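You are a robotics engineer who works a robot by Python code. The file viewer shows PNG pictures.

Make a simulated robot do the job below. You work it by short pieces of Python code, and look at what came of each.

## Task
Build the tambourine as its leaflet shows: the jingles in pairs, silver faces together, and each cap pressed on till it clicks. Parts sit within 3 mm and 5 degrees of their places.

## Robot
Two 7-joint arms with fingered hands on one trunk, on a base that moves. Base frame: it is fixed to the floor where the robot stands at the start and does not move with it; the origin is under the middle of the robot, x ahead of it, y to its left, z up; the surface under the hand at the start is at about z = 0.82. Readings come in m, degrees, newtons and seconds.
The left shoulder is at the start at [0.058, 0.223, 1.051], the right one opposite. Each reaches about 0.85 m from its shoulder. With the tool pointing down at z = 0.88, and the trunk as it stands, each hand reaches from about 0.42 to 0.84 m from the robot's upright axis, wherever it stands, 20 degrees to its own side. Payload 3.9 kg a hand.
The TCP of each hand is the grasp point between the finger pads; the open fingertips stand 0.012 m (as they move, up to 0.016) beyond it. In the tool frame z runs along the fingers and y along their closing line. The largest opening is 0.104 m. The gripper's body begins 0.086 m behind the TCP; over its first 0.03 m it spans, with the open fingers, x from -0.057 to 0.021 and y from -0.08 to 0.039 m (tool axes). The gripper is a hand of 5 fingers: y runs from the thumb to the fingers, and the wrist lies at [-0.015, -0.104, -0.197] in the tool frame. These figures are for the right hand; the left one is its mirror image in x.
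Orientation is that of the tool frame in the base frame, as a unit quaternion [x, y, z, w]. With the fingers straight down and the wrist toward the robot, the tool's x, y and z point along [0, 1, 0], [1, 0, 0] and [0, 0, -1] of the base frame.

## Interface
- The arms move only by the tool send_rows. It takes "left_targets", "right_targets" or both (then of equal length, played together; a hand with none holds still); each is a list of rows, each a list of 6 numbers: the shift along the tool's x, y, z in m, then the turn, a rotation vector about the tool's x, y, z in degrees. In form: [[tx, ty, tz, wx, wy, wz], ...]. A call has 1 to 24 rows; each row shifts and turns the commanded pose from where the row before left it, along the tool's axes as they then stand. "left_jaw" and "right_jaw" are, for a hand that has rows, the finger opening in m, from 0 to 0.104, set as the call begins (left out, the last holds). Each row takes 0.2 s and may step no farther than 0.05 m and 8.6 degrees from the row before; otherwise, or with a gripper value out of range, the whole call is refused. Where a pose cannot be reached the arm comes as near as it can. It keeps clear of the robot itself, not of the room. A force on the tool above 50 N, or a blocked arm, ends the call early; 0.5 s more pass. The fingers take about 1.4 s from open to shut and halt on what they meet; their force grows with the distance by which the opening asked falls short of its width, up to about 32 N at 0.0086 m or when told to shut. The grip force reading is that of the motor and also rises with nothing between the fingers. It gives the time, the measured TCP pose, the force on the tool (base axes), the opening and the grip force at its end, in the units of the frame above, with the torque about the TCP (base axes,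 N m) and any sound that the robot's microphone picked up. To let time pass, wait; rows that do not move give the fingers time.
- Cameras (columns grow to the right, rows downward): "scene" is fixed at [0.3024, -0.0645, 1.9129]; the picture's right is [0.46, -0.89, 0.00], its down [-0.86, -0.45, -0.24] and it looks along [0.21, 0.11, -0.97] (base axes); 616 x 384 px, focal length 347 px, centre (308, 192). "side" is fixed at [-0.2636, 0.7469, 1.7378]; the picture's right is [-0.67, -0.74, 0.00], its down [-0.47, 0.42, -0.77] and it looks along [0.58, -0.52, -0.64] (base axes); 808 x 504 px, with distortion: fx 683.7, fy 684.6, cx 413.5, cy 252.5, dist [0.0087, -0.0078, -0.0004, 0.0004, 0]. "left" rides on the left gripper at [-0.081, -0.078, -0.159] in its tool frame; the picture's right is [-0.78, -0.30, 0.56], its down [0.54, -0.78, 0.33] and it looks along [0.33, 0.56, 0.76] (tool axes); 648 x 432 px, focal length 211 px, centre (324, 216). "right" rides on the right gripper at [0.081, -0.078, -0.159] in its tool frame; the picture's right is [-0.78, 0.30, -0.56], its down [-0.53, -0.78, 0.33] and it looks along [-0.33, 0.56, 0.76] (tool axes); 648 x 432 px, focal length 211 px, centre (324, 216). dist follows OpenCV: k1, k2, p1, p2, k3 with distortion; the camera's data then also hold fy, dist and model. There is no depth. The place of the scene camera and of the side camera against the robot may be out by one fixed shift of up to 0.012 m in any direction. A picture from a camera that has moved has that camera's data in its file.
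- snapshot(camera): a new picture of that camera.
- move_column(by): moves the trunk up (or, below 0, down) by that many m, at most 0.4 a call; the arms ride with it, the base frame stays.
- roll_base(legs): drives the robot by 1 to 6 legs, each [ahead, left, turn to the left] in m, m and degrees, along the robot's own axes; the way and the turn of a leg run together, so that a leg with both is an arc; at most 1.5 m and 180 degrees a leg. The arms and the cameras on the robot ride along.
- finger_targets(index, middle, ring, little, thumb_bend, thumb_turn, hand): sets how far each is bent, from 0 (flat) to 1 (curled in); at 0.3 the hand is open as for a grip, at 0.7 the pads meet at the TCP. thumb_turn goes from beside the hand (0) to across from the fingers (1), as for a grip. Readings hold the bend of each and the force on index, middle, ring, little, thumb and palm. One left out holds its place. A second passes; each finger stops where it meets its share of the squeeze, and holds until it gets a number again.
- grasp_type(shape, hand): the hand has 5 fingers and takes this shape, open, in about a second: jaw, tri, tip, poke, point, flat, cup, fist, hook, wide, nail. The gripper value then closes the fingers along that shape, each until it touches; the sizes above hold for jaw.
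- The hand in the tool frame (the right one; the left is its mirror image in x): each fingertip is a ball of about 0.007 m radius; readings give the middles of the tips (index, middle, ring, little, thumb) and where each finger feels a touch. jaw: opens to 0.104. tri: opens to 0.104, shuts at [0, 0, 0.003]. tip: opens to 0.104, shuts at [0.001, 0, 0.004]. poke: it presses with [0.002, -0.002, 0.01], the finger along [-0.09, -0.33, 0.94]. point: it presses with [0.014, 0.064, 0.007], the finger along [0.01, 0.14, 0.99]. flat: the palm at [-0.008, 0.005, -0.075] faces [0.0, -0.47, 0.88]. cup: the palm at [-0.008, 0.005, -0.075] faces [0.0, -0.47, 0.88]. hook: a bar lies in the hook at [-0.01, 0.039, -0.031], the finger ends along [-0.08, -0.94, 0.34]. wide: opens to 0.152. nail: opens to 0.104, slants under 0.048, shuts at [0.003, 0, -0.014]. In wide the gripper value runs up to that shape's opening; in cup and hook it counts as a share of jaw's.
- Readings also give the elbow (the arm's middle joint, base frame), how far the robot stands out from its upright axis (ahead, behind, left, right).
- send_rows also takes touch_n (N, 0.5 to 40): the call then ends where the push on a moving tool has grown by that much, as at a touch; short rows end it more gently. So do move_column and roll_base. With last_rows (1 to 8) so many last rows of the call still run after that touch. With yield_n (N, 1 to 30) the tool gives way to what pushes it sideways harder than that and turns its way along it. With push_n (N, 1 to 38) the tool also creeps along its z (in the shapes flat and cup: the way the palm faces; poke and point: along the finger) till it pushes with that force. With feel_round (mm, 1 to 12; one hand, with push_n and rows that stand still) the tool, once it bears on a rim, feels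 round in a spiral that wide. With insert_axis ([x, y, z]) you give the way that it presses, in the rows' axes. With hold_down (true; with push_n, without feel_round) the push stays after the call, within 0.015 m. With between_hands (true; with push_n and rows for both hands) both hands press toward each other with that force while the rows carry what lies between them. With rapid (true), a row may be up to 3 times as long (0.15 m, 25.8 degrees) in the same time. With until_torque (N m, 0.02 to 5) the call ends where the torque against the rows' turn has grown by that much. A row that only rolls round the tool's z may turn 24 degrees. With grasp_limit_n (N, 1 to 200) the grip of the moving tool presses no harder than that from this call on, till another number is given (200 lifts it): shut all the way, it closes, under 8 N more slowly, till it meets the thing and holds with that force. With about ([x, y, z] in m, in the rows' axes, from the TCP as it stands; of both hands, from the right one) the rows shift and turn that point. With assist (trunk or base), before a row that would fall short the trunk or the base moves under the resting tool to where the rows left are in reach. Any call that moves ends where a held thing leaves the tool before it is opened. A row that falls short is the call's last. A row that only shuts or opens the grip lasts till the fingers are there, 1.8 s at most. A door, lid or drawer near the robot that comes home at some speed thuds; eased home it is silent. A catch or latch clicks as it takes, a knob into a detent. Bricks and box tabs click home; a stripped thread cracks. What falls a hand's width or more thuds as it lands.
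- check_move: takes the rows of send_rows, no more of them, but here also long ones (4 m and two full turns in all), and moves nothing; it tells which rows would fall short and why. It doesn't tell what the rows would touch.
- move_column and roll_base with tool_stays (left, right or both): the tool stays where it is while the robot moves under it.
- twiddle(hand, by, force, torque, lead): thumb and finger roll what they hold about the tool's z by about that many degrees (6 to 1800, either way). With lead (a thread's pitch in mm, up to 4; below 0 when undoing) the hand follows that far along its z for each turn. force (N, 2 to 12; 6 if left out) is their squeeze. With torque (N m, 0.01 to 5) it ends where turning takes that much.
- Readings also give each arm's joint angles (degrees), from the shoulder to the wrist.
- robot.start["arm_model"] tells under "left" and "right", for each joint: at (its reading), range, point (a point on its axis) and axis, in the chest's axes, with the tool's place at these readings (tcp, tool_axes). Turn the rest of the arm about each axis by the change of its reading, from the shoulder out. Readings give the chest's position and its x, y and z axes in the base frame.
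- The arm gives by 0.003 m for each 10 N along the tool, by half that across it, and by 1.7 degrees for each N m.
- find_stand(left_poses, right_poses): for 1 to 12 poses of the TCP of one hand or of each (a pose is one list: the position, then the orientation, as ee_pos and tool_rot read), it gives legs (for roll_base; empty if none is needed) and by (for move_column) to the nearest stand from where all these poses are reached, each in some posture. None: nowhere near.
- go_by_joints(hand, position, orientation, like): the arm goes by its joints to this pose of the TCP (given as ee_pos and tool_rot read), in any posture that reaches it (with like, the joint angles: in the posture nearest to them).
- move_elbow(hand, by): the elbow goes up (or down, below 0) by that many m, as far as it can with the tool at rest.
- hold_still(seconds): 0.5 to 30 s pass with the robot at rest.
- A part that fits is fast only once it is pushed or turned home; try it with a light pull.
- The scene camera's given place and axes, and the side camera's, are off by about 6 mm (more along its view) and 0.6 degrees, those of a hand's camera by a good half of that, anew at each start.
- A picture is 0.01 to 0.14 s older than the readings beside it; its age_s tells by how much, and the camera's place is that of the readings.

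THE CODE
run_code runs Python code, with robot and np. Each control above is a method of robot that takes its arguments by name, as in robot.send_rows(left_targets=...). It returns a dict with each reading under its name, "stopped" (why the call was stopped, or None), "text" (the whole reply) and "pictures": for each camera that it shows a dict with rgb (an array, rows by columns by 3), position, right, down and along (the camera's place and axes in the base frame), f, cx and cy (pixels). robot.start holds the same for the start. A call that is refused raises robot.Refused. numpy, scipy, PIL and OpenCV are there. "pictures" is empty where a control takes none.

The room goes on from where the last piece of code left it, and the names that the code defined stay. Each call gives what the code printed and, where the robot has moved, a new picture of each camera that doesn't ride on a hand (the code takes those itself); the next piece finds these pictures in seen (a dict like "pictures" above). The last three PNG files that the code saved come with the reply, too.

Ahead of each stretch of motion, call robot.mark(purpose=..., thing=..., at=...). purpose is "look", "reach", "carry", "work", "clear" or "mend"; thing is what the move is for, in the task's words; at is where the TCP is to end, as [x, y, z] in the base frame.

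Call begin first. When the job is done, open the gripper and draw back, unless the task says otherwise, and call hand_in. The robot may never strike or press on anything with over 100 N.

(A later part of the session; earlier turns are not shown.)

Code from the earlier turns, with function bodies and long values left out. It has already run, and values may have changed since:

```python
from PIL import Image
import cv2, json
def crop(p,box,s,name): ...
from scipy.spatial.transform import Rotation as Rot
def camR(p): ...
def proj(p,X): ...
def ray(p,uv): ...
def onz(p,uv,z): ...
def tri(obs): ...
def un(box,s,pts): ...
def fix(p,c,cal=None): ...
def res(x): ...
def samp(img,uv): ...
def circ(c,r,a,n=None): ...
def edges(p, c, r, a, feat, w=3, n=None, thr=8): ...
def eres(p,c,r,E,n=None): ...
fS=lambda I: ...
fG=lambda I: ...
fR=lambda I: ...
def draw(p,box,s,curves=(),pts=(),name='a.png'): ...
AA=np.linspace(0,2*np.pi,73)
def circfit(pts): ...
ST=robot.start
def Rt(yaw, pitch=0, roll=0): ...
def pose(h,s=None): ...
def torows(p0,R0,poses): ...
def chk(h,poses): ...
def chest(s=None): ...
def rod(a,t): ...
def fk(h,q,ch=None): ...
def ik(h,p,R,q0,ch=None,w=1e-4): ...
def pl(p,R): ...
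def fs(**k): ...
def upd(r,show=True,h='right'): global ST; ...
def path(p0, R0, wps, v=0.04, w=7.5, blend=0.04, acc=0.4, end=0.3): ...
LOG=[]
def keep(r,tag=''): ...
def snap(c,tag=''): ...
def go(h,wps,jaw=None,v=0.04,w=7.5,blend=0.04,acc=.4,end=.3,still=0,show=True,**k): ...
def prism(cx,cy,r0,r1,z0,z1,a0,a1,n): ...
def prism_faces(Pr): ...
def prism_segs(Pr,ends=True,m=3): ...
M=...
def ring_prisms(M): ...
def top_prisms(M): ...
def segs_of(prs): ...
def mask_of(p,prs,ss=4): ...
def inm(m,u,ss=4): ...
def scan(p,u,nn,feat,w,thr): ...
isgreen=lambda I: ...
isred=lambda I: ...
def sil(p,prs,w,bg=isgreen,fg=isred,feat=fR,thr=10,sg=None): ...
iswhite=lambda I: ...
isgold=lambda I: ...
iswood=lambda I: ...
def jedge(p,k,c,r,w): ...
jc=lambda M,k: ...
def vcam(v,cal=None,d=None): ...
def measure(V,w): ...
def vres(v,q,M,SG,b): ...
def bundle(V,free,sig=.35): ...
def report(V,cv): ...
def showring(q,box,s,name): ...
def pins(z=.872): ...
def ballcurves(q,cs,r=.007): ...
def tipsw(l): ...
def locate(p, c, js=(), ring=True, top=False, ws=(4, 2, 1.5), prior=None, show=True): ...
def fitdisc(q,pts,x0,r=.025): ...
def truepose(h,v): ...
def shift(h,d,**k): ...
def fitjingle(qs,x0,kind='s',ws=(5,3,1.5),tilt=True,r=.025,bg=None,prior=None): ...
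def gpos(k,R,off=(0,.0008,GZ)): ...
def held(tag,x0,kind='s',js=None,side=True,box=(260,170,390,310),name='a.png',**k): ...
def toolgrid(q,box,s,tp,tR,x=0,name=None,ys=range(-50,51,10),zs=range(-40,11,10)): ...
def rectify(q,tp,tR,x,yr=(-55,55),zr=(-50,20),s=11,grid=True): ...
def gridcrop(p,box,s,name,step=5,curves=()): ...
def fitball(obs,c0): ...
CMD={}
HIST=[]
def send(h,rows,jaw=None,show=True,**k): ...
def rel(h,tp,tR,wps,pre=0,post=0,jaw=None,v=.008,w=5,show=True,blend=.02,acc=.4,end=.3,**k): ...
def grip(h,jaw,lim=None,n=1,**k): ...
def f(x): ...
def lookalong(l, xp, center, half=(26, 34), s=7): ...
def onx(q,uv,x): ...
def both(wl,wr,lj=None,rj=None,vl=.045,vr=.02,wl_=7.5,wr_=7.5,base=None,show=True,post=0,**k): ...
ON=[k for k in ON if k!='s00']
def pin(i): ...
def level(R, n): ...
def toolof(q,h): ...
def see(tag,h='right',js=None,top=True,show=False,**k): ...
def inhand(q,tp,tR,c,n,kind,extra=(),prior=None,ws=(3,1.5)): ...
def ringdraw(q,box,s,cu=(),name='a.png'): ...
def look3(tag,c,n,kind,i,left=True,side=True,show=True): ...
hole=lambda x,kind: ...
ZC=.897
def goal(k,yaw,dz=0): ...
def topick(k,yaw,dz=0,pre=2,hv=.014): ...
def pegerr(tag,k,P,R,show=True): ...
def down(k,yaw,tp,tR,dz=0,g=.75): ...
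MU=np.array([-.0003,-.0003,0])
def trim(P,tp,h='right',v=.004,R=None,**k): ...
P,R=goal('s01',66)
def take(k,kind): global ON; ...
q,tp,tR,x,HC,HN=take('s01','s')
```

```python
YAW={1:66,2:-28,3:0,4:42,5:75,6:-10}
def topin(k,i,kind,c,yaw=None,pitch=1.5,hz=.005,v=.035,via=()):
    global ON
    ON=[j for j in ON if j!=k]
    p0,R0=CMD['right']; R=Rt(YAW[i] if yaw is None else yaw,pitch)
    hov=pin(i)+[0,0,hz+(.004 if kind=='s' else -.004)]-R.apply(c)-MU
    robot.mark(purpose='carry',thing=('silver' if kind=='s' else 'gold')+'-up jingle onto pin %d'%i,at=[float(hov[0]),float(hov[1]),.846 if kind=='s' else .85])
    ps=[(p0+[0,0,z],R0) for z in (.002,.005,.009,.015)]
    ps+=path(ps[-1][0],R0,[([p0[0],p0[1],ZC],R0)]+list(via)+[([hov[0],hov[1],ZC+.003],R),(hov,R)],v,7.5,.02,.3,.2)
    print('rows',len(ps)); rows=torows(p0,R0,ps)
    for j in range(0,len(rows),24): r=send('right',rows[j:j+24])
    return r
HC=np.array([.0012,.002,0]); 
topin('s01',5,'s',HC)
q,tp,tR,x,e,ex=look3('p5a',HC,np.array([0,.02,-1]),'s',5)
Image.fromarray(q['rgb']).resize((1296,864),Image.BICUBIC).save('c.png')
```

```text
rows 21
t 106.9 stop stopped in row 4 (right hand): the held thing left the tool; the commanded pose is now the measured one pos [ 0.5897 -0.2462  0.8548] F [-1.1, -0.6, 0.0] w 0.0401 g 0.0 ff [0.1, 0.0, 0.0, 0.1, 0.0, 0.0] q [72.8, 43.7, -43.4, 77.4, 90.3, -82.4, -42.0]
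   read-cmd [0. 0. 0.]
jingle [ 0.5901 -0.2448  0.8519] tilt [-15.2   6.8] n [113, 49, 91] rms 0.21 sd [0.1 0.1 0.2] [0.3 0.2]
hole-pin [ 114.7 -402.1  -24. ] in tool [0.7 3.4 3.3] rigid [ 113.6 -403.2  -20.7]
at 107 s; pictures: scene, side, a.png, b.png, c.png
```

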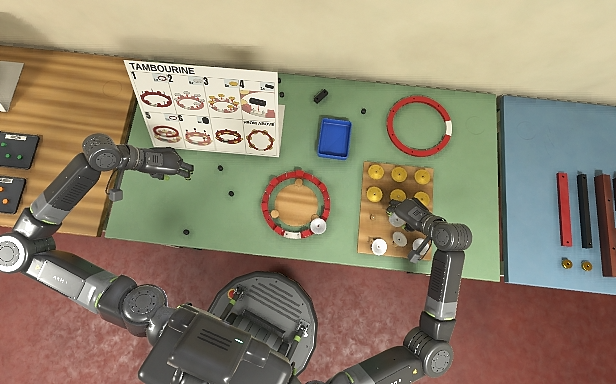

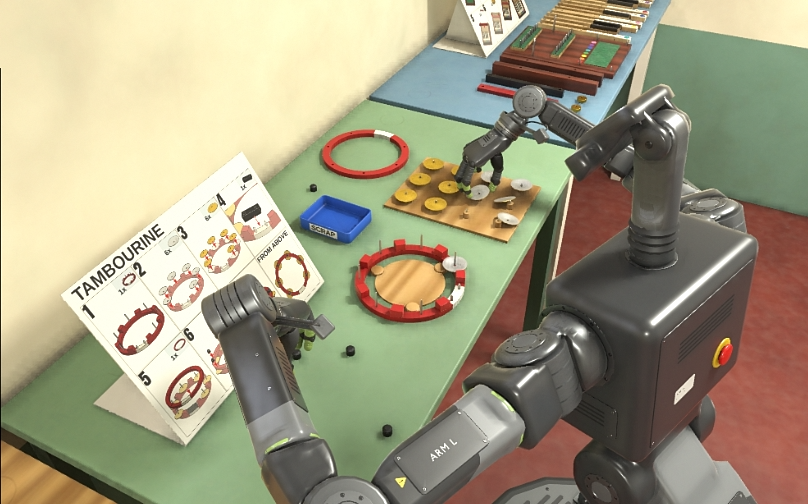

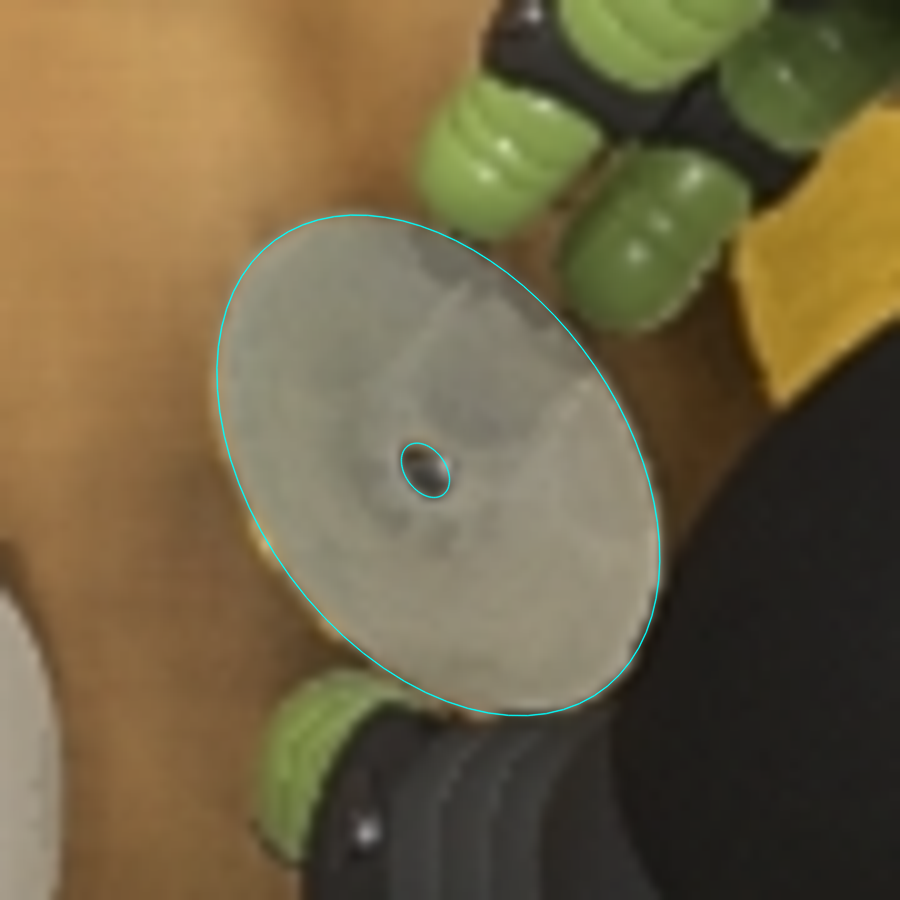

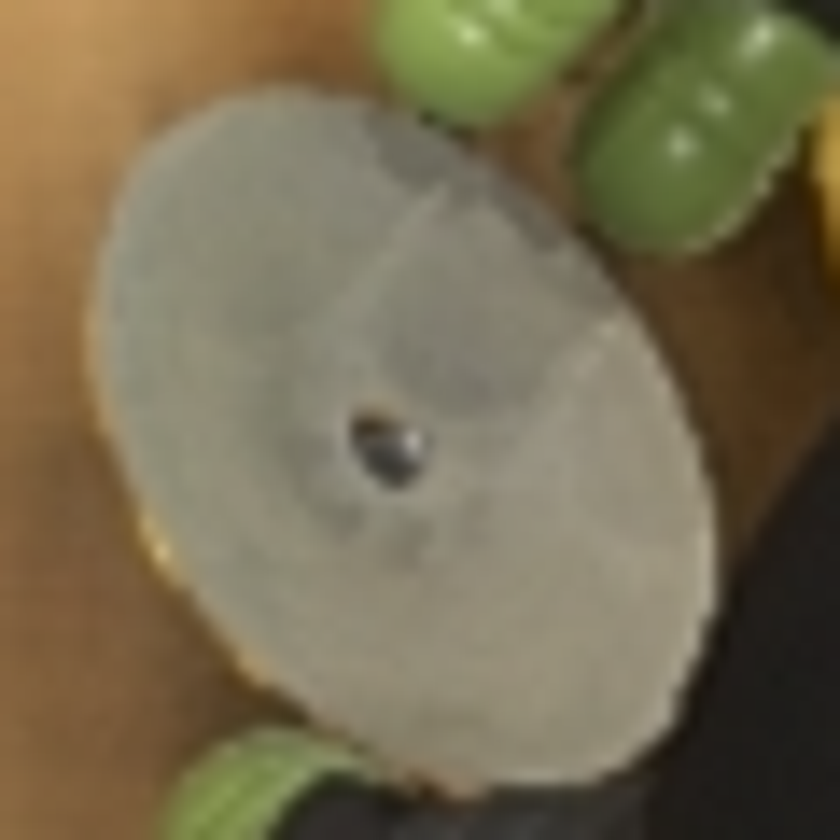

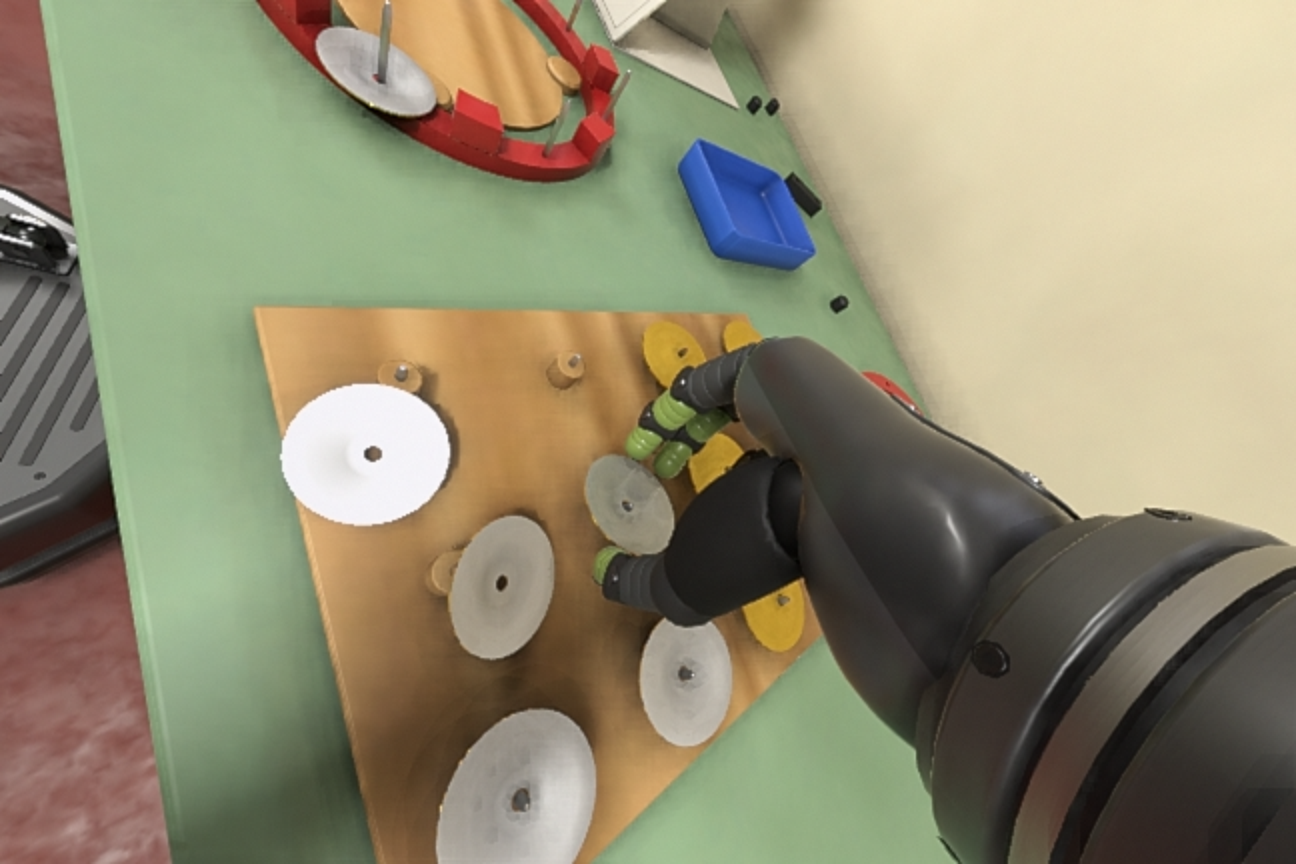

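```python
ON=ON+['s01'] if 's01' not in ON else ON
for L in LOG:
    if L['c']=='right' and 'q' in L:
        t_,R_=toolof(L['q'],'right'); print(L['tag'],L['t'],np.round(t_*1000,1),'vis-read',np.round((t_-L['pose'][0])*1000,1),np.round(L['tips'][[0,1,4]]*1000,1).tolist())
print(CMD['right'][0],HIST[-1]['c0'][0])
ims=[]
for tag in ('p1b','s01g','p5a'):
    L=[l for l in LOG if l['tag']==tag][-1]
    ims.append(np.array(Image.fromarray(L['p']['rgb']).crop((285,200,355,305)).resize((490,735),Image.BICUBIC)))
Image.fromarray(np.hstack(ims)).save('a.png')
print(ST['text'])
```

```text
hover p1 94.2 [461.2 -39.9 884.5] vis-read [ 0.1 -0.8 -0.8] [[7.9, 29.0, 4.3], [-9.6, 28.9, 4.1], [0.3, -31.6, 3.2]]
hov1b 94.2 [461.2 -39.9 884.6] vis-read [ 0.1 -0.8 -0.7] [[7.9, 29.0, 4.3], [-9.6, 28.9, 4.1], [0.3, -31.6, 3.2]]
p1a 95.4 [460.7 -41.4 880.2] vis-read [ 0.3 -0.7  0.5] [[7.9, 29.0, 4.3], [-9.6, 28.9, 4.1], [0.3, -31.6, 3.2]]
p1b 96.4 [460.3 -39.7 876.6] vis-read [-0.1 -1.2  0.5] [[7.9, 29.0, 4.3], [-9.6, 28.9, 4.1], [0.3, -31.6, 3.2]]
p1c 98.4 [459.4 -39.5 845.2] vis-read [ 1.  -0.5  0.5] [[7.9, 29.0, 4.3], [-9.6, 28.9, 4.1], [0.3, -31.6, 3.2]]
s01h 102.3 [ 590.2 -247.4  865.5] vis-read [-0.7 -0.9 -0. ] [[7.5, 35.4, 3.8], [-9.4, 35.9, 4.4], [0.2, -37.4, 3.1]]
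s01d 103.6 [ 587.5 -250.6  847.9] vis-read [ 0.8 -0.   0.8] [[7.5, 35.4, 3.8], [-9.4, 35.9, 4.4], [0.2, -37.4, 3.1]]
s01e 104.2 [ 589.6 -249.4  850.3] vis-read [-0.3 -0.8 -0.2] [[7.5, 35.4, 3.8], [-9.4, 35.9, 4.4], [0.2, -37.4, 3.1]]
s01g 105.8 [ 589.8 -249.2  850.4] vis-read [-0.2 -0.7 -0.3] [[9.1, 29.8, 4.0], [-8.6, 29.3, 3.8], [0.5, -29.6, 2.5]]
p5a 106.9 [ 589.3 -248.3  855.1] vis-read [-0.4 -2.1  0.3] [[9.1, 27.1, 4.1], [-9.8, 28.5, 4.1], [-0.6, -29.5, 3.4]]
[ 0.5897 -0.2462  0.8548] [ 0.591  -0.2477  0.8513]
clock: 106.9
left_ee_pos: [0.3806, 0.3893, 0.9431]
left_tool_rot: [0.954, 0.3, -0.001, -0.002]
left_ft_force: [0.3, 0.2, 0.7]
left_ft_torque: [0.02, 0.0, 0.01]
left_gripper_width: 0.044
left_grasp_force: 0.1
left_shape: tri
left_bend: [0.53, 0.54, 0.95, 0.96, 0.53, 1.0]
left_finger forces: [0.0, 0.0, 0.1, 0.1, 0.0, 0.0]
left_fingertips: [[-0.0078, 0.0289, 0.0042], [0.0088, 0.0294, 0.0037], [0.0251, -0.0063, -0.0552], [0.0376, -0.0079, -0.0619], [-0.0003, -0.0306, 0.0027]]
left_joint angles: [69.4, 96.7, -45.3, 111.5, 121.2, -73.2, -39.0]
left_elbow: [0.045, 0.5481, 1.0747]
right_ee_pos: [0.5897, -0.2462, 0.8548]
right_tool_rot: [0.207, 0.978, 0.012, 0.001]
right_ft_force: [-1.1, -0.6, 0.0]
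right_ft_torque: [0.01, 0.0, 0.01]
right_gripper_width: 0.0401
right_grasp_force: 0.0
right_shape: tri
right_bend: [0.54, 0.54, 0.96, 0.97, 0.55, 1.0]
right_finger forces: [0.1, 0.0, 0.0, 0.1, 0.0, 0.0]
right_fingertips: [[0.0091, 0.0271, 0.0041], [-0.0098, 0.0285, 0.0041], [-0.0258, -0.0069, -0.0571], [-0.0374, -0.0081, -0.0631], [-0.0006, -0.0295, 0.0034]]
right_joint angles: [72.8, 43.7, -43.4, 77.4, 90.3, -82.4, -42.0]
right_elbow: [0.2852, -0.4401, 0.9516]
right joints allow a turn about the tool's z of: [230.0, -70.0]
trunk travel left (down, up): [-0.175, 0.217]
robot x, y, heading: [-0.0033, -0.0019, 0.0]
stands out: [0.655, 0.424, 0.614, 0.516]
chest position: [0.0204, 0.0009, 1.0571]
chest axes: [[0.9857, -0.0001, -0.1684], [0.0, 1.0, -0.0006], [0.1684, 0.0006, 0.9857]]
stopped in row 4 (right hand): the held thing left the tool; the commanded pose is now the measured one
at 107 s; pictures: a.png
```

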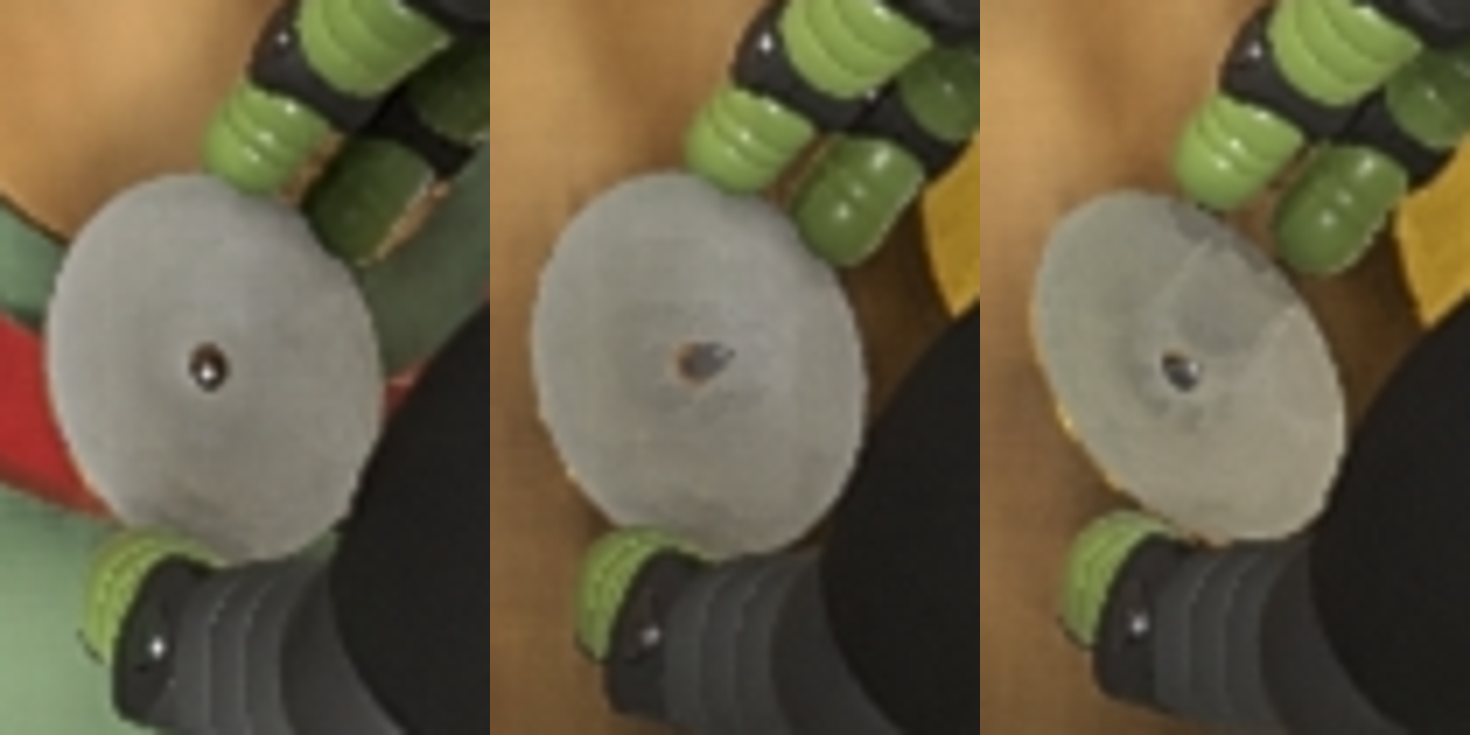

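```python
TOFF=np.array([.0013,.0016,-.0013])
P,R=goal('s01',66)
robot.mark(purpose='mend',thing='silver-up jingle that slipped on its peg',at=[float(v) for v in P])
grip('right',.057,n=2)
q,tp,tR=see('s01o',js=[j for j in ON if j!='s01']); x=fitjingle([q],np.r_[jc(M,'s01'),0,0],'s',prior=np.array([.002,.002,.0003,.3,.3]))
print((x[:3]-jc(M,'s01'))*1000,(tp-P)*1000,(tp-CMD['right'][0])*1000)
draw(q,(260,190,380,310),8,[circ(x[:3],.025,AA,x[3:])],name='a.png');
```

```text
t 107.9 stop None pos [ 0.5896 -0.2462  0.8549] F [0.7, 0.1, 0.0] w 0.0549 g 0.1 ff [0.1, 0.0, 0.0, 0.0, 0.0, 0.0] q [72.8, 43.8, -43.4, 77.4, 90.3, -82.4, -42.0]
   read-cmd [-0.1  0.   0.1]
   tips [0.0082, 0.0354, 0.004] [-0.0089, 0.0357, 0.0038] [-0.0005, -0.0362, 0.0031] []
jingle [ 0.5892 -0.2466  0.8504] tilt [0.2 0.5] n [120] rms 0.13 sd [0.2 0.1 0.3] [0.4 0.4]
[ 0.0936  0.2705 -0.182 ] [-0.4289  0.524   5.8929] [-0.443  -2.077   0.3339]
at 108 s; pictures: scene, side, a.png
```

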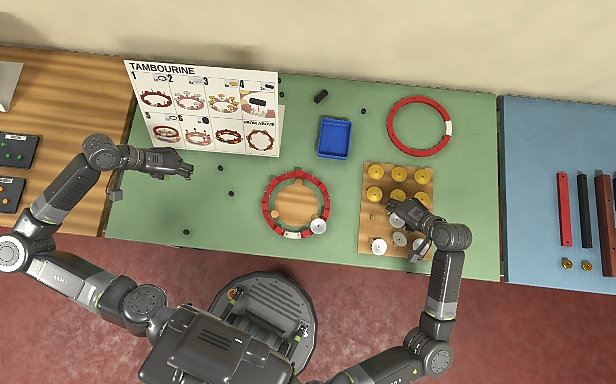

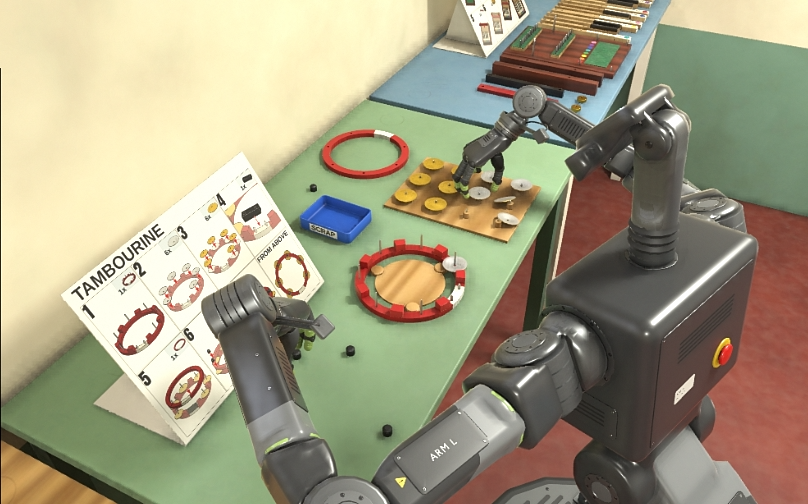

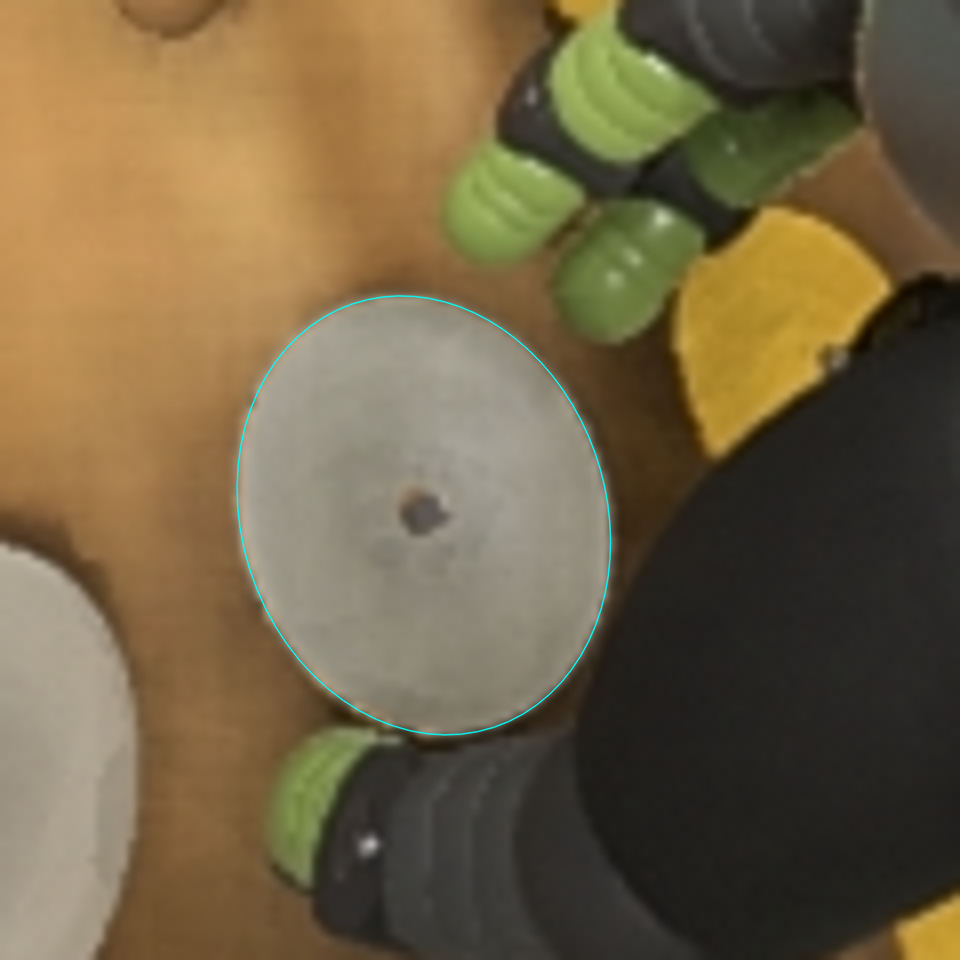

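```python
TOFF=np.array([.0016,.0016,-.0012]); MU=np.array([-.0003,-.0007,0])
P,R=goal('s01',66)
rel('right',tp,tR,[(P+[0,-.0002,0],tR)],v=.004,acc=.6,end=.45)
q,tp,tR,c=pegerr('s01f','s01',P,R); print(np.array(ST['right_fingertips'])[[0,1,4]]*1000)
```

```text
t 108.8 stop None pos [ 0.5907 -0.2489  0.8496] F [-0.2, 0.2, 0.0] w 0.0549 g 0.0 ff [0.0, 0.1, 0.0, 0.0, 0.0, 0.0] q [72.3, 43.7, -43.4, 77.1, 90.2, -81.9, -42.6]
   read-cmd [ 0.3 -1.9  0.6]
peg in tool [ 2.1  2.1 -0.9] tool-goal [ 0.2 -0.7  0.3] rot [ 0.1  0.2 -0. ] vis-cmd [-0.2 -2.5  0.6] vis-read [-0.5 -0.7  0. ]
[[  8.2  35.4   4. ]
 [ -8.9  35.7   3.8]
 [ -0.5 -36.2   3.1]]
at 109 s; pictures: scene, side, b.png, a.png
```

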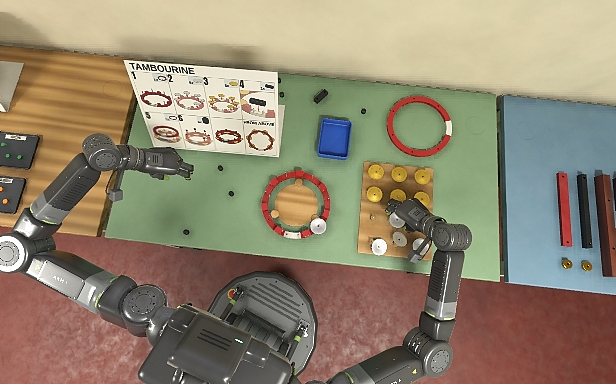

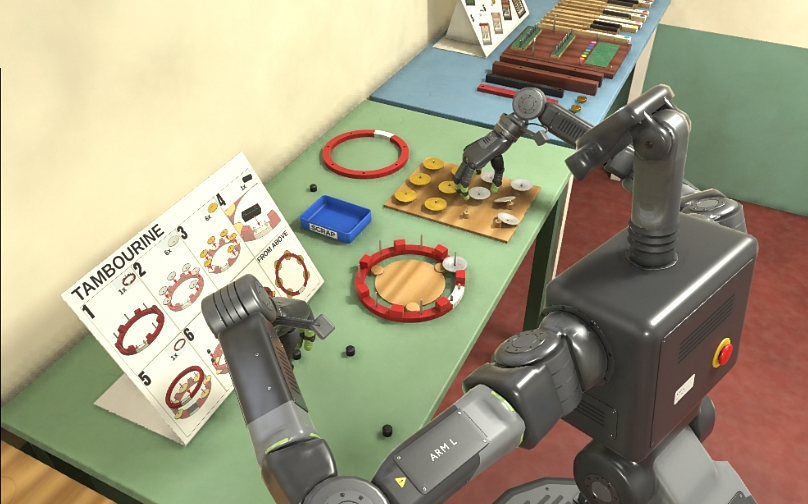

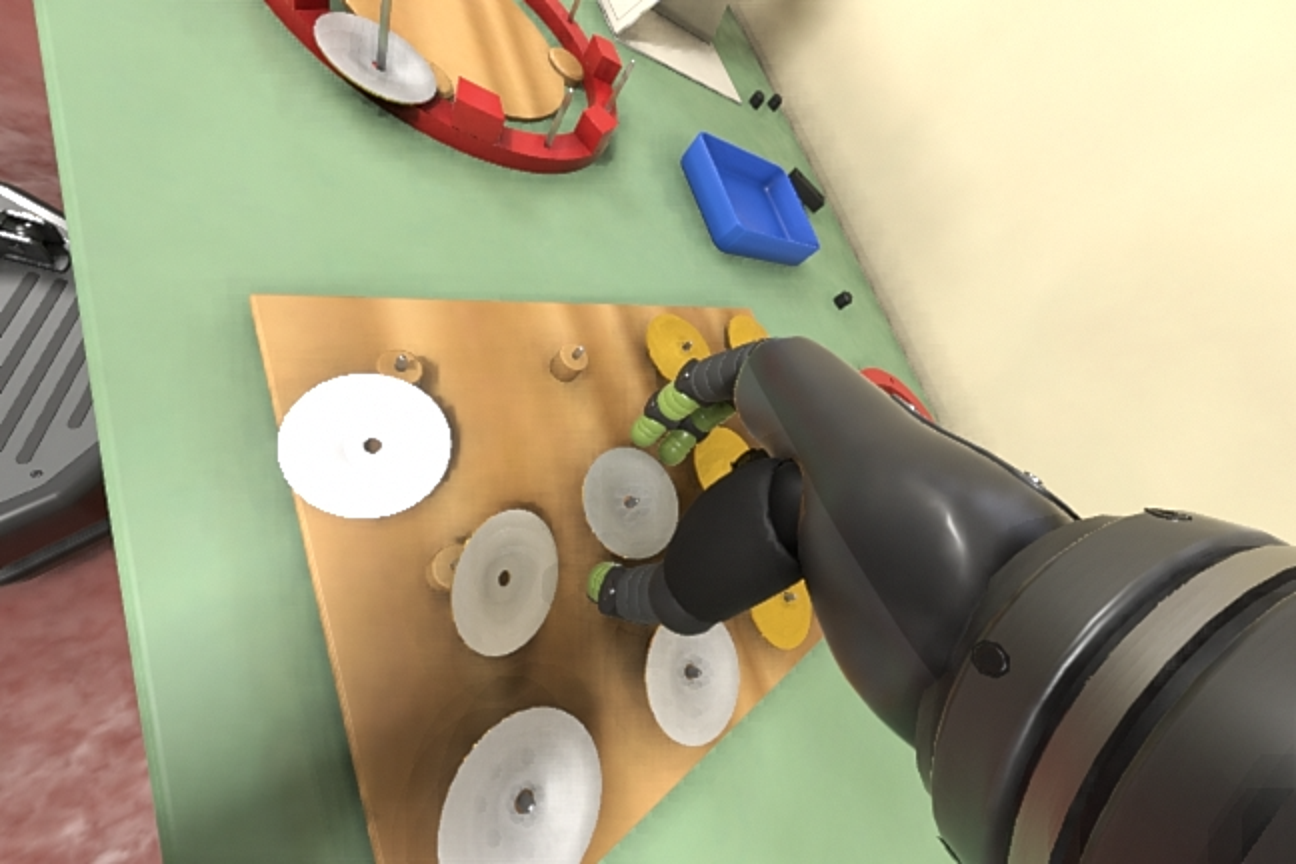

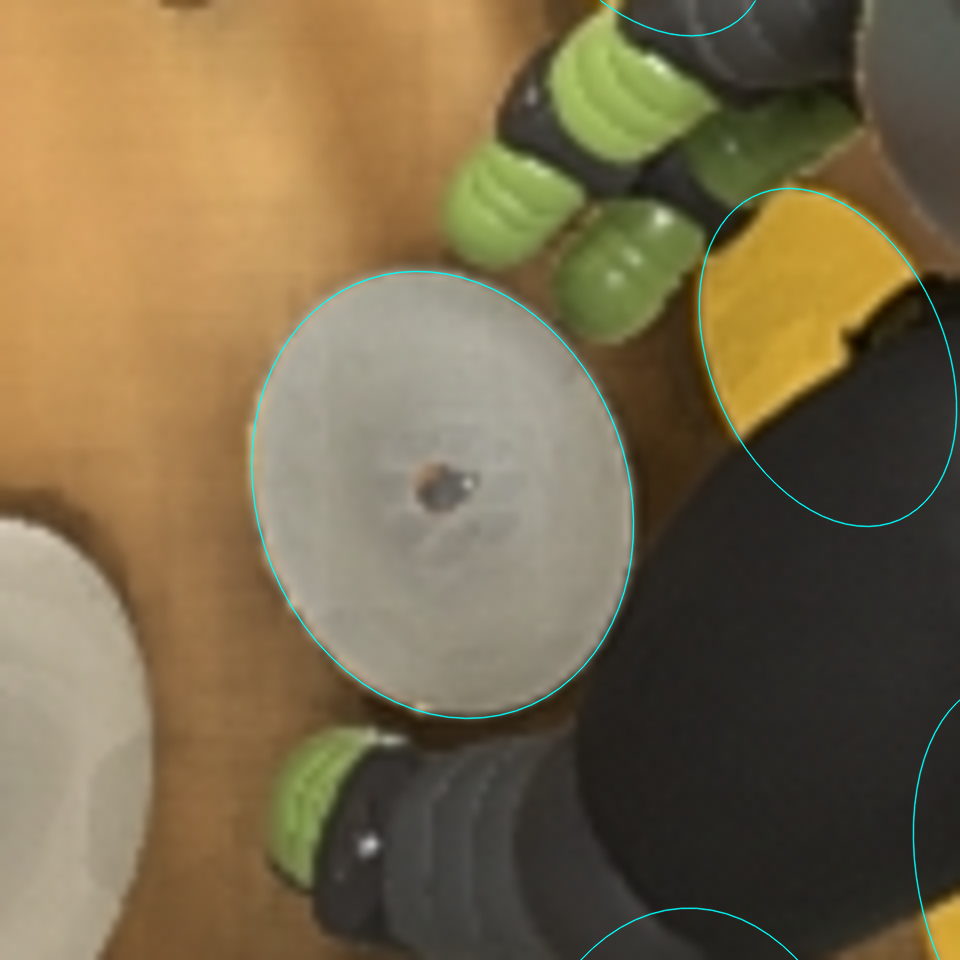

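```python
def take(k,kind,F=7,x0=None):
    r=grip('right',.042,F,n=3); x0=np.r_[jc(M,k),0,0] if x0 is None else x0; js=[j for j in ON if j!=k]
    q,tp,tR=see(k+'g',js=js); x=fitjingle([q],x0,kind,ws=(4,2,1.5),prior=np.array([.003,.003,.0002,.3,.3])); c=tR.inv().apply(x[:3]-tp); n=tR.inv().apply(Rot.from_rotvec([*x[3:],0]).apply([0,0,1]))
    print('in tool',np.round(c*1000,1),np.round(n,3),'moved',np.round((x[:3]-x0[:3])*1000,1),'vis-cmd',np.round((tp-CMD['right'][0])*1000,1))
    draw(q,(260,190,380,310),8,[circ(x[:3],.025,AA,x[3:])],name='a.png'); return q,tp,tR,x,c,n
q,tp,tR,x,HC,HN=take('s01','s')
```

```text
t 110.3 stop stopped in row 3 (right hand): the held thing left the tool; the commanded pose is now the measured one pos [ 0.5906 -0.2488  0.8496] F [0.6, -0.3, 0.5] w 0.0415 g 0.0 ff [0.0, 0.0, 0.0, 0.0, 0.1, 0.0] q [72.3, 43.7, -43.4, 77.1, 90.2, -81.9, -42.6]
   read-cmd [0. 0. 0.]
   tips [0.0097, 0.028, 0.0044] [-0.0083, 0.0281, 0.0037] [0.0001, -0.0285, 0.0028] []
jingle [ 0.58   -0.2445  0.8505] tilt [-4.2 23.8] n [34] rms 0.46 sd [0.2 0.2 0.2] [0.7 0.6]
in tool [11.   0.4 -0.8] [-0.338  0.25  -0.908] moved [-9.1  2.3 -0. ] vis-cmd [-0.6 -0.6  0.1]
at 110 s; pictures: scene, side, a.png
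```

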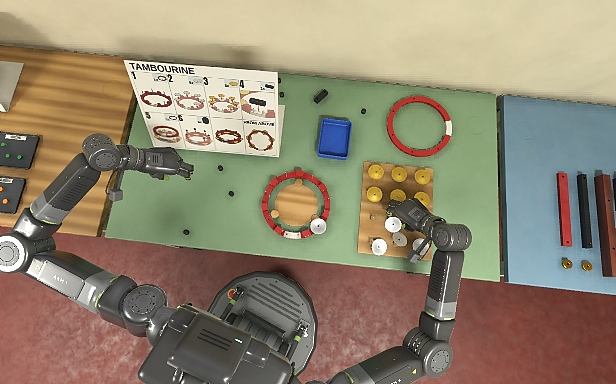

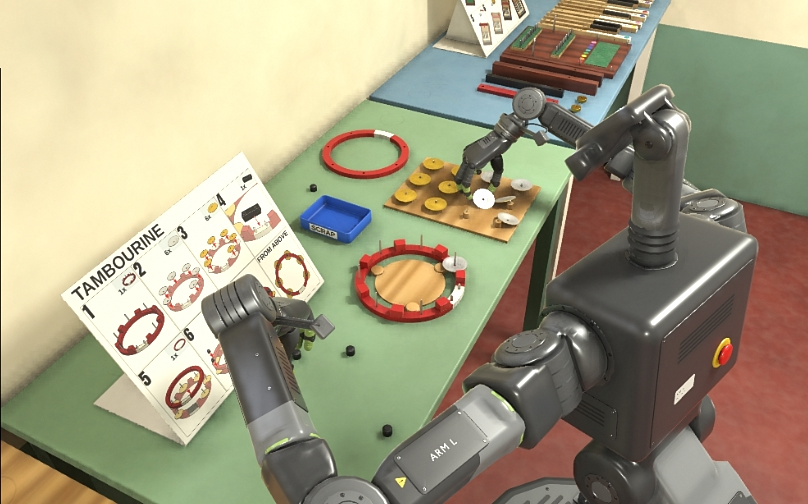

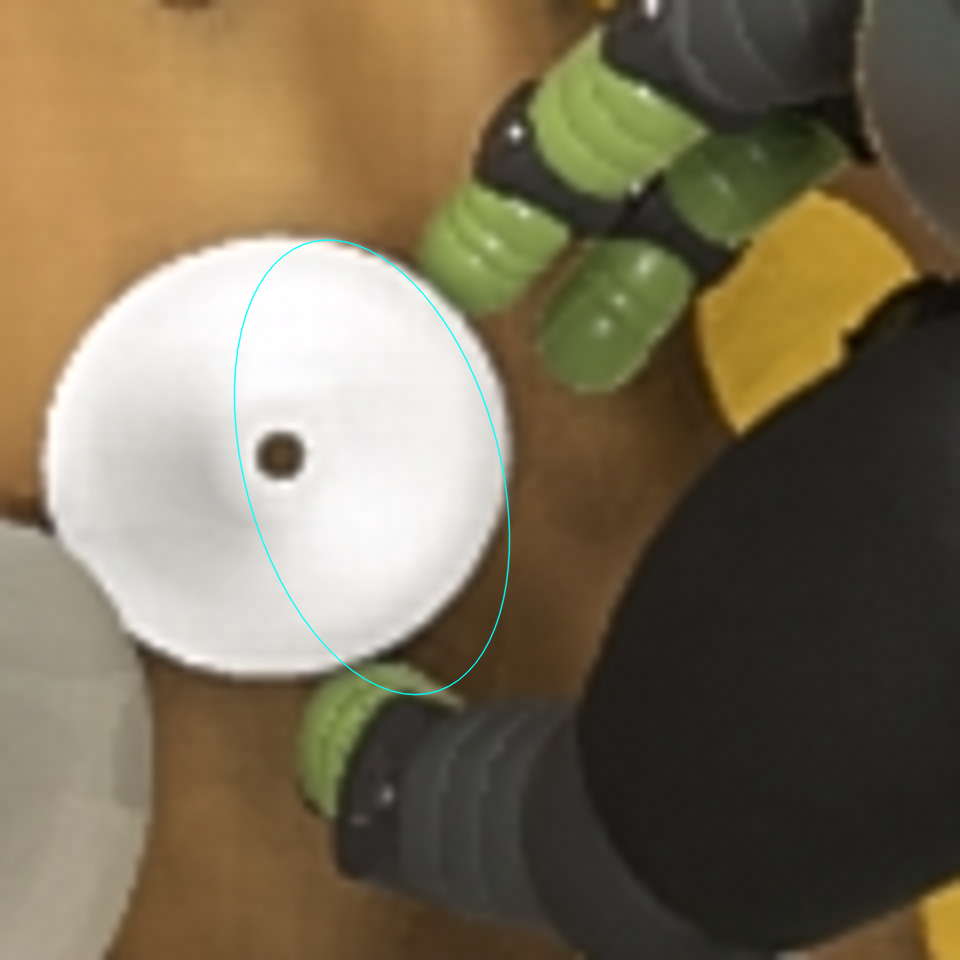

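```python
ON=[j for j in ON if j!='s01']
for i,L in enumerate(LOG): print(i,L['c'],L['tag'],L['t'],np.round(L['pose'][0],4),np.round(L['tips'][[0,1,4]]*1000,1).tolist())
```

```text
0 left start 0 [0.5932 0.114  1.1275] [[-6.1, 57.6, 3.3], [10.2, 58.5, 4.0], [0.3, -59.1, 1.9]]
1 right start 0 [ 0.5578 -0.2758  1.1021] [[5.8, 58.0, 2.1], [-11.0, 59.6, 4.2], [0.3, -59.0, 0.8]]
2 left park 4.6 [0.3797 0.3925 0.941 ] [[-6.1, 57.6, 3.3], [10.2, 58.5, 4.0], [0.3, -59.1, 1.9]]
3 right hover s10 10.7 [ 0.4939 -0.1995  0.9591] [[7.9, 57.3, 3.6], [-9.3, 59.3, 4.4], [0.5, -59.9, 2.7]]
4 right pre s10 12.1 [ 0.4923 -0.2033  0.885 ] [[9.7, 38.8, 4.4], [-10.0, 38.5, 4.0], [-0.1, -38.7, 2.6]]
5 left park2 12.1 [0.3795 0.3933 0.9413] [[-6.1, 57.6, 3.3], [10.2, 58.5, 4.0], [0.3, -59.1, 1.9]]
6 right at s10 13.5 [ 0.4929 -0.2076  0.8485] [[9.7, 38.8, 4.4], [-10.0, 38.5, 4.0], [-0.1, -38.7, 2.6]]
7 right grip s10 14.9 [ 0.4926 -0.2074  0.8486] [[9.8, 21.5, 4.1], [-8.6, 29.3, 4.8], [-0.3, -31.8, 3.0]]
8 right reopen s10 17.6 [ 0.4927 -0.2074  0.8486] [[9.1, 37.7, 4.6], [-9.6, 37.6, 3.7], [-0.4, -39.5, 3.3]]
9 right reopen2 17.6 [ 0.4927 -0.2074  0.8486] [[9.1, 37.7, 4.6], [-9.6, 37.6, 3.7], [-0.4, -39.5, 3.3]]
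10 left park3 17.6 [0.3795 0.3933 0.9413] [[-6.1, 57.6, 3.3], [10.2, 58.5, 4.0], [0.3, -59.1, 1.9]]
11 right above cocked 20.7 [ 0.4936 -0.2008  0.891 ] [[7.6, 9.7, 3.8], [-8.7, 11.3, 3.0], [0.7, -10.1, 1.9]]
12 right pressing 22.7 [ 0.4917 -0.2034  0.869 ] [[8.3, 13.1, 3.0], [-8.9, 12.9, 3.5], [0.5, -14.1, 3.5]]
13 right fallen 22.7 [ 0.4917 -0.2034  0.869 ] [[8.3, 13.1, 3.0], [-8.9, 12.9, 3.5], [0.5, -14.1, 3.5]]
14 right touch tray 26.5 [ 0.5117 -0.172   0.841 ] [[8.3, 13.1, 3.0], [-8.9, 12.9, 3.5], [0.5, -14.1, 3.5]]
15 right pre s11 28.8 [ 0.5194 -0.2771  0.8716] [[9.3, 35.5, 4.0], [-9.3, 35.4, 4.7], [-0.2, -36.3, 2.8]]
16 right at s11 30.1 [ 0.5207 -0.2737  0.8553] [[9.3, 35.5, 4.0], [-9.3, 35.4, 4.7], [-0.2, -36.3, 2.8]]
17 right grip s11 31.5 [ 0.5187 -0.2723  0.8539] [[9.2, 28.4, 4.0], [-8.9, 27.7, 4.4], [-0.4, -30.0, 3.0]]
18 right grip s11 b 31.5 [ 0.5187 -0.2723  0.8539] [[9.2, 28.4, 4.0], [-8.9, 27.7, 4.4], [-0.4, -30.0, 3.0]]
19 right at s11 2 33.6 [ 0.5209 -0.2758  0.8507] [[9.3, 36.5, 4.2], [-9.1, 35.7, 3.6], [-0.3, -35.6, 3.2]]
20 right grip s11 2 35.1 [ 0.5208 -0.2758  0.8506] [[9.3, 28.4, 4.3], [-9.2, 28.8, 3.7], [-0.4, -30.9, 2.7]]
21 right at s11 3 37.2 [ 0.518  -0.2752  0.8486] [[9.4, 33.9, 4.5], [-8.8, 34.1, 4.4], [-0.8, -34.7, 3.3]]
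22 right grip s11 3 39.3 [ 0.5174 -0.2761  0.8497] [[8.9, 26.6, 4.8], [-9.6, 26.6, 3.3], [-0.2, -27.4, 2.6]]
23 right at s11 4 41.6 [ 0.5208 -0.275   0.8481] [[8.9, 34.7, 4.0], [-9.4, 34.3, 4.0], [0.0, -36.8, 2.5]]
24 right at s11 5 43.1 [ 0.519  -0.2777  0.8454] [[8.9, 34.7, 4.0], [-9.4, 34.3, 4.0], [0.0, -36.8, 2.5]]
25 right grip s11 5 44.7 [ 0.5191 -0.2775  0.8456] [[9.8, 23.0, 2.6], [-9.4, 24.3, 2.6], [0.5, -22.1, 2.0]]
26 right rolled 44.7 [ 0.5191 -0.2775  0.8456] [[9.8, 23.0, 2.6], [-9.4, 24.3, 2.6], [0.5, -22.1, 2.0]]
27 right B released 46.0 [ 0.519  -0.2777  0.8455] [[9.0, 38.7, 4.6], [-8.5, 37.8, 4.1], [0.4, -39.2, 3.6]]
28 right over A 49.0 [ 0.4898 -0.2319  0.8806] [[8.5, 44.3, 4.0], [-9.0, 44.4, 3.5], [-0.3, -45.0, 2.3]]
29 right A above 53.4 [ 0.4888 -0.234   0.855 ] [[8.9, 8.6, 4.2], [-9.0, 8.4, 3.9], [-0.1, -10.0, 2.8]]
30 right A touch 54.7 [ 0.4887 -0.2326  0.8535] [[8.2, 8.7, 4.3], [-9.0, 8.4, 3.9], [-0.1, -10.0, 2.8]]
31 right A dragged 57.4 [ 0.4919 -0.2446  0.8452] [[9.1, 8.7, 4.2], [-9.0, 8.4, 3.9], [-0.1, -10.0, 2.8]]
32 right nail open 60.4 [ 0.4878 -0.2338  0.8826] [[2.2, 53.3, 4.1], [-8.5, -5.4, -43.6], [1.3, -55.7, 2.1]]
33 right nail 50 62.0 [ 0.4878 -0.2339  0.8827] [[1.5, 26.7, -11.5], [-9.1, -4.1, -50.0], [0.0, -28.6, -12.4]]
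34 left park4 62.0 [0.3794 0.3933 0.9413] [[-6.1, 57.6, 3.3], [10.2, 58.5, 4.0], [0.3, -59.1, 1.9]]
35 right pre s00 64.7 [ 0.5626 -0.1743  0.8579] [[1.0, 33.7, -9.3], [-8.6, -3.8, -47.4], [-0.5, -35.4, -11.5]]
36 right at s00 66.2 [ 0.5645 -0.1767  0.8431] [[1.0, 33.7, -9.3], [-8.6, -3.8, -47.4], [-0.5, -35.4, -11.5]]
37 right grip s00 67.4 [ 0.5644 -0.1768  0.8431] [[0.6, 26.9, -14.0], [-8.6, -3.8, -47.4], [1.1, -27.4, -15.9]]
38 right at s00 2 69.4 [ 0.5646 -0.1766  0.8378] [[1.3, 31.7, -13.3], [-8.6, -3.8, -47.4], [1.6, -31.7, -13.9]]
39 left park5 69.4 [0.3797 0.3935 0.9411] [[-6.1, 57.6, 3.3], [10.2, 58.5, 4.0], [0.3, -59.1, 1.9]]
40 right twin 76.1 [ 0.5641 -0.1788  0.8442] [[1.3, 31.7, -13.3], [-8.6, -3.8, -47.4], [1.6, -31.7, -13.9]]
41 right twin tri54 78.7 [ 0.5641 -0.1789  0.8442] [[1.3, 31.7, -13.3], [-8.6, -3.8, -47.4], [1.6, -31.7, -13.9]]
42 right twin tri44 80.3 [ 0.5641 -0.1789  0.8442] [[1.3, 31.7, -13.3], [-8.6, -3.8, -47.4], [1.6, -31.7, -13.9]]
43 right above s00 tri 85.6 [ 0.5627 -0.1765  0.8701] [[7.9, 58.5, 2.7], [-8.6, 54.9, 4.1], [0.5, -57.9, 2.2]]
44 right pre s00 tri 87.3 [ 0.5636 -0.1792  0.8629] [[9.2, 36.0, 5.0], [-9.6, 35.3, 4.0], [0.0, -35.7, 2.8]]
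45 right at s00 tri 88.7 [ 0.5631 -0.1799  0.8508] [[9.2, 36.0, 5.0], [-8.8, 36.5, 3.3], [0.0, -35.7, 2.8]]
46 right grip s00 tri 90.1 [ 0.5634 -0.1798  0.8507] [[8.5, 30.0, 3.7], [-9.6, 28.9, 4.1], [0.1, -30.0, 2.3]]
47 right lifted s00 91.6 [ 0.5606 -0.1786  0.8638] [[7.9, 29.0, 4.3], [-9.6, 28.9, 4.1], [0.3, -31.6, 3.2]]
48 right hover p1 94.2 [ 0.4611 -0.0391  0.8853] [[7.9, 29.0, 4.3], [-9.6, 28.9, 4.1], [0.3, -31.6, 3.2]]
49 left watch 94.2 [0.3806 0.3895 0.943 ] [[-7.8, 28.9, 4.2], [8.8, 29.4, 3.7], [-0.3, -30.6, 2.7]]
50 right hov1b 94.2 [ 0.4611 -0.0391  0.8853] [[7.9, 29.0, 4.3], [-9.6, 28.9, 4.1], [0.3, -31.6, 3.2]]
51 left hov1bl 94.2 [0.3806 0.3895 0.943 ] [[-7.8, 28.9, 4.2], [8.8, 29.4, 3.7], [-0.3, -30.6, 2.7]]
52 right p1a 95.4 [ 0.4604 -0.0407  0.8797] [[7.9, 29.0, 4.3], [-9.6, 28.9, 4.1], [0.3, -31.6, 3.2]]
53 left p1al 95.4 [0.3806 0.3897 0.943 ] [[-7.8, 28.9, 4.2], [8.8, 29.4, 3.7], [-0.3, -30.6, 2.7]]
54 right p1b 96.4 [ 0.4604 -0.0385  0.8761] [[7.9, 29.0, 4.3], [-9.6, 28.9, 4.1], [0.3, -31.6, 3.2]]
55 left p1bl 96.4 [0.3806 0.3896 0.943 ] [[-7.8, 28.9, 4.2], [8.8, 29.4, 3.7], [-0.3, -30.6, 2.7]]
56 right p1c 98.4 [ 0.4584 -0.039   0.8447] [[7.9, 29.0, 4.3], [-9.6, 28.9, 4.1], [0.3, -31.6, 3.2]]
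57 right s01h 102.3 [ 0.5909 -0.2465  0.8655] [[7.5, 35.4, 3.8], [-9.4, 35.9, 4.4], [0.2, -37.4, 3.1]]
58 right s01d 103.6 [ 0.5867 -0.2506  0.8471] [[7.5, 35.4, 3.8], [-9.4, 35.9, 4.4], [0.2, -37.4, 3.1]]
59 right s01e 104.2 [ 0.5899 -0.2486  0.8505] [[7.5, 35.4, 3.8], [-9.4, 35.9, 4.4], [0.2, -37.4, 3.1]]
60 right s01g 105.8 [ 0.59   -0.2485  0.8507] [[9.1, 29.8, 4.0], [-8.6, 29.3, 3.8], [0.5, -29.6, 2.5]]
61 right p5a 106.9 [ 0.5897 -0.2462  0.8548] [[9.1, 27.1, 4.1], [-9.8, 28.5, 4.1], [-0.6, -29.5, 3.4]]
62 left p5al 106.9 [0.3806 0.3893 0.9431] [[-7.8, 28.9, 4.2], [8.8, 29.4, 3.7], [-0.3, -30.6, 2.7]]
63 right s01o 107.9 [ 0.5896 -0.2462  0.8549] [[8.2, 35.4, 4.0], [-8.9, 35.7, 3.8], [-0.5, -36.2, 3.1]]
64 right s01f 108.8 [ 0.5907 -0.2489  0.8496] [[8.2, 35.4, 4.0], [-8.9, 35.7, 3.8], [-0.5, -36.2, 3.1]]
65 right s01g 110.3 [ 0.5906 -0.2488  0.8496] [[9.7, 28.0, 4.4], [-8.3, 28.1, 3.7], [0.1, -28.5, 2.8]]
at 110 s; pictures: none, as the robot has not moved
```

```python
def sheet(idx,box=(275,190,365,315),s=4.2,cols=4,name='a.png'):
    ims=[]
    for i in idx:
        im=np.array(Image.fromarray(LOG[i]['p']['rgb']).crop(box).resize((int((box[2]-box[0])*s),int((box[3]-box[1])*s)),Image.BICUBIC)); cv2.putText(im,'%d %s'%(i,LOG[i]['tag']),(5,20),0,.6,(255,255,255),2); ims.append(im)
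    while len(ims)%cols: ims.append(ims[0]*0)
    Image.fromarray(np.vstack([np.hstack(ims[j:j+cols]) for j in range(0,len(ims),cols)])).save(name)
sheet([6,7,16,17,19,20,21,22],name='a.png')
sheet([24,25,45,46,47,60,61,65],name='b.png')
sheet([32,33,35,36,37,38,40,42],name='c.png')
```

```text
at 110 s; pictures: a.png, b.png, c.png
```

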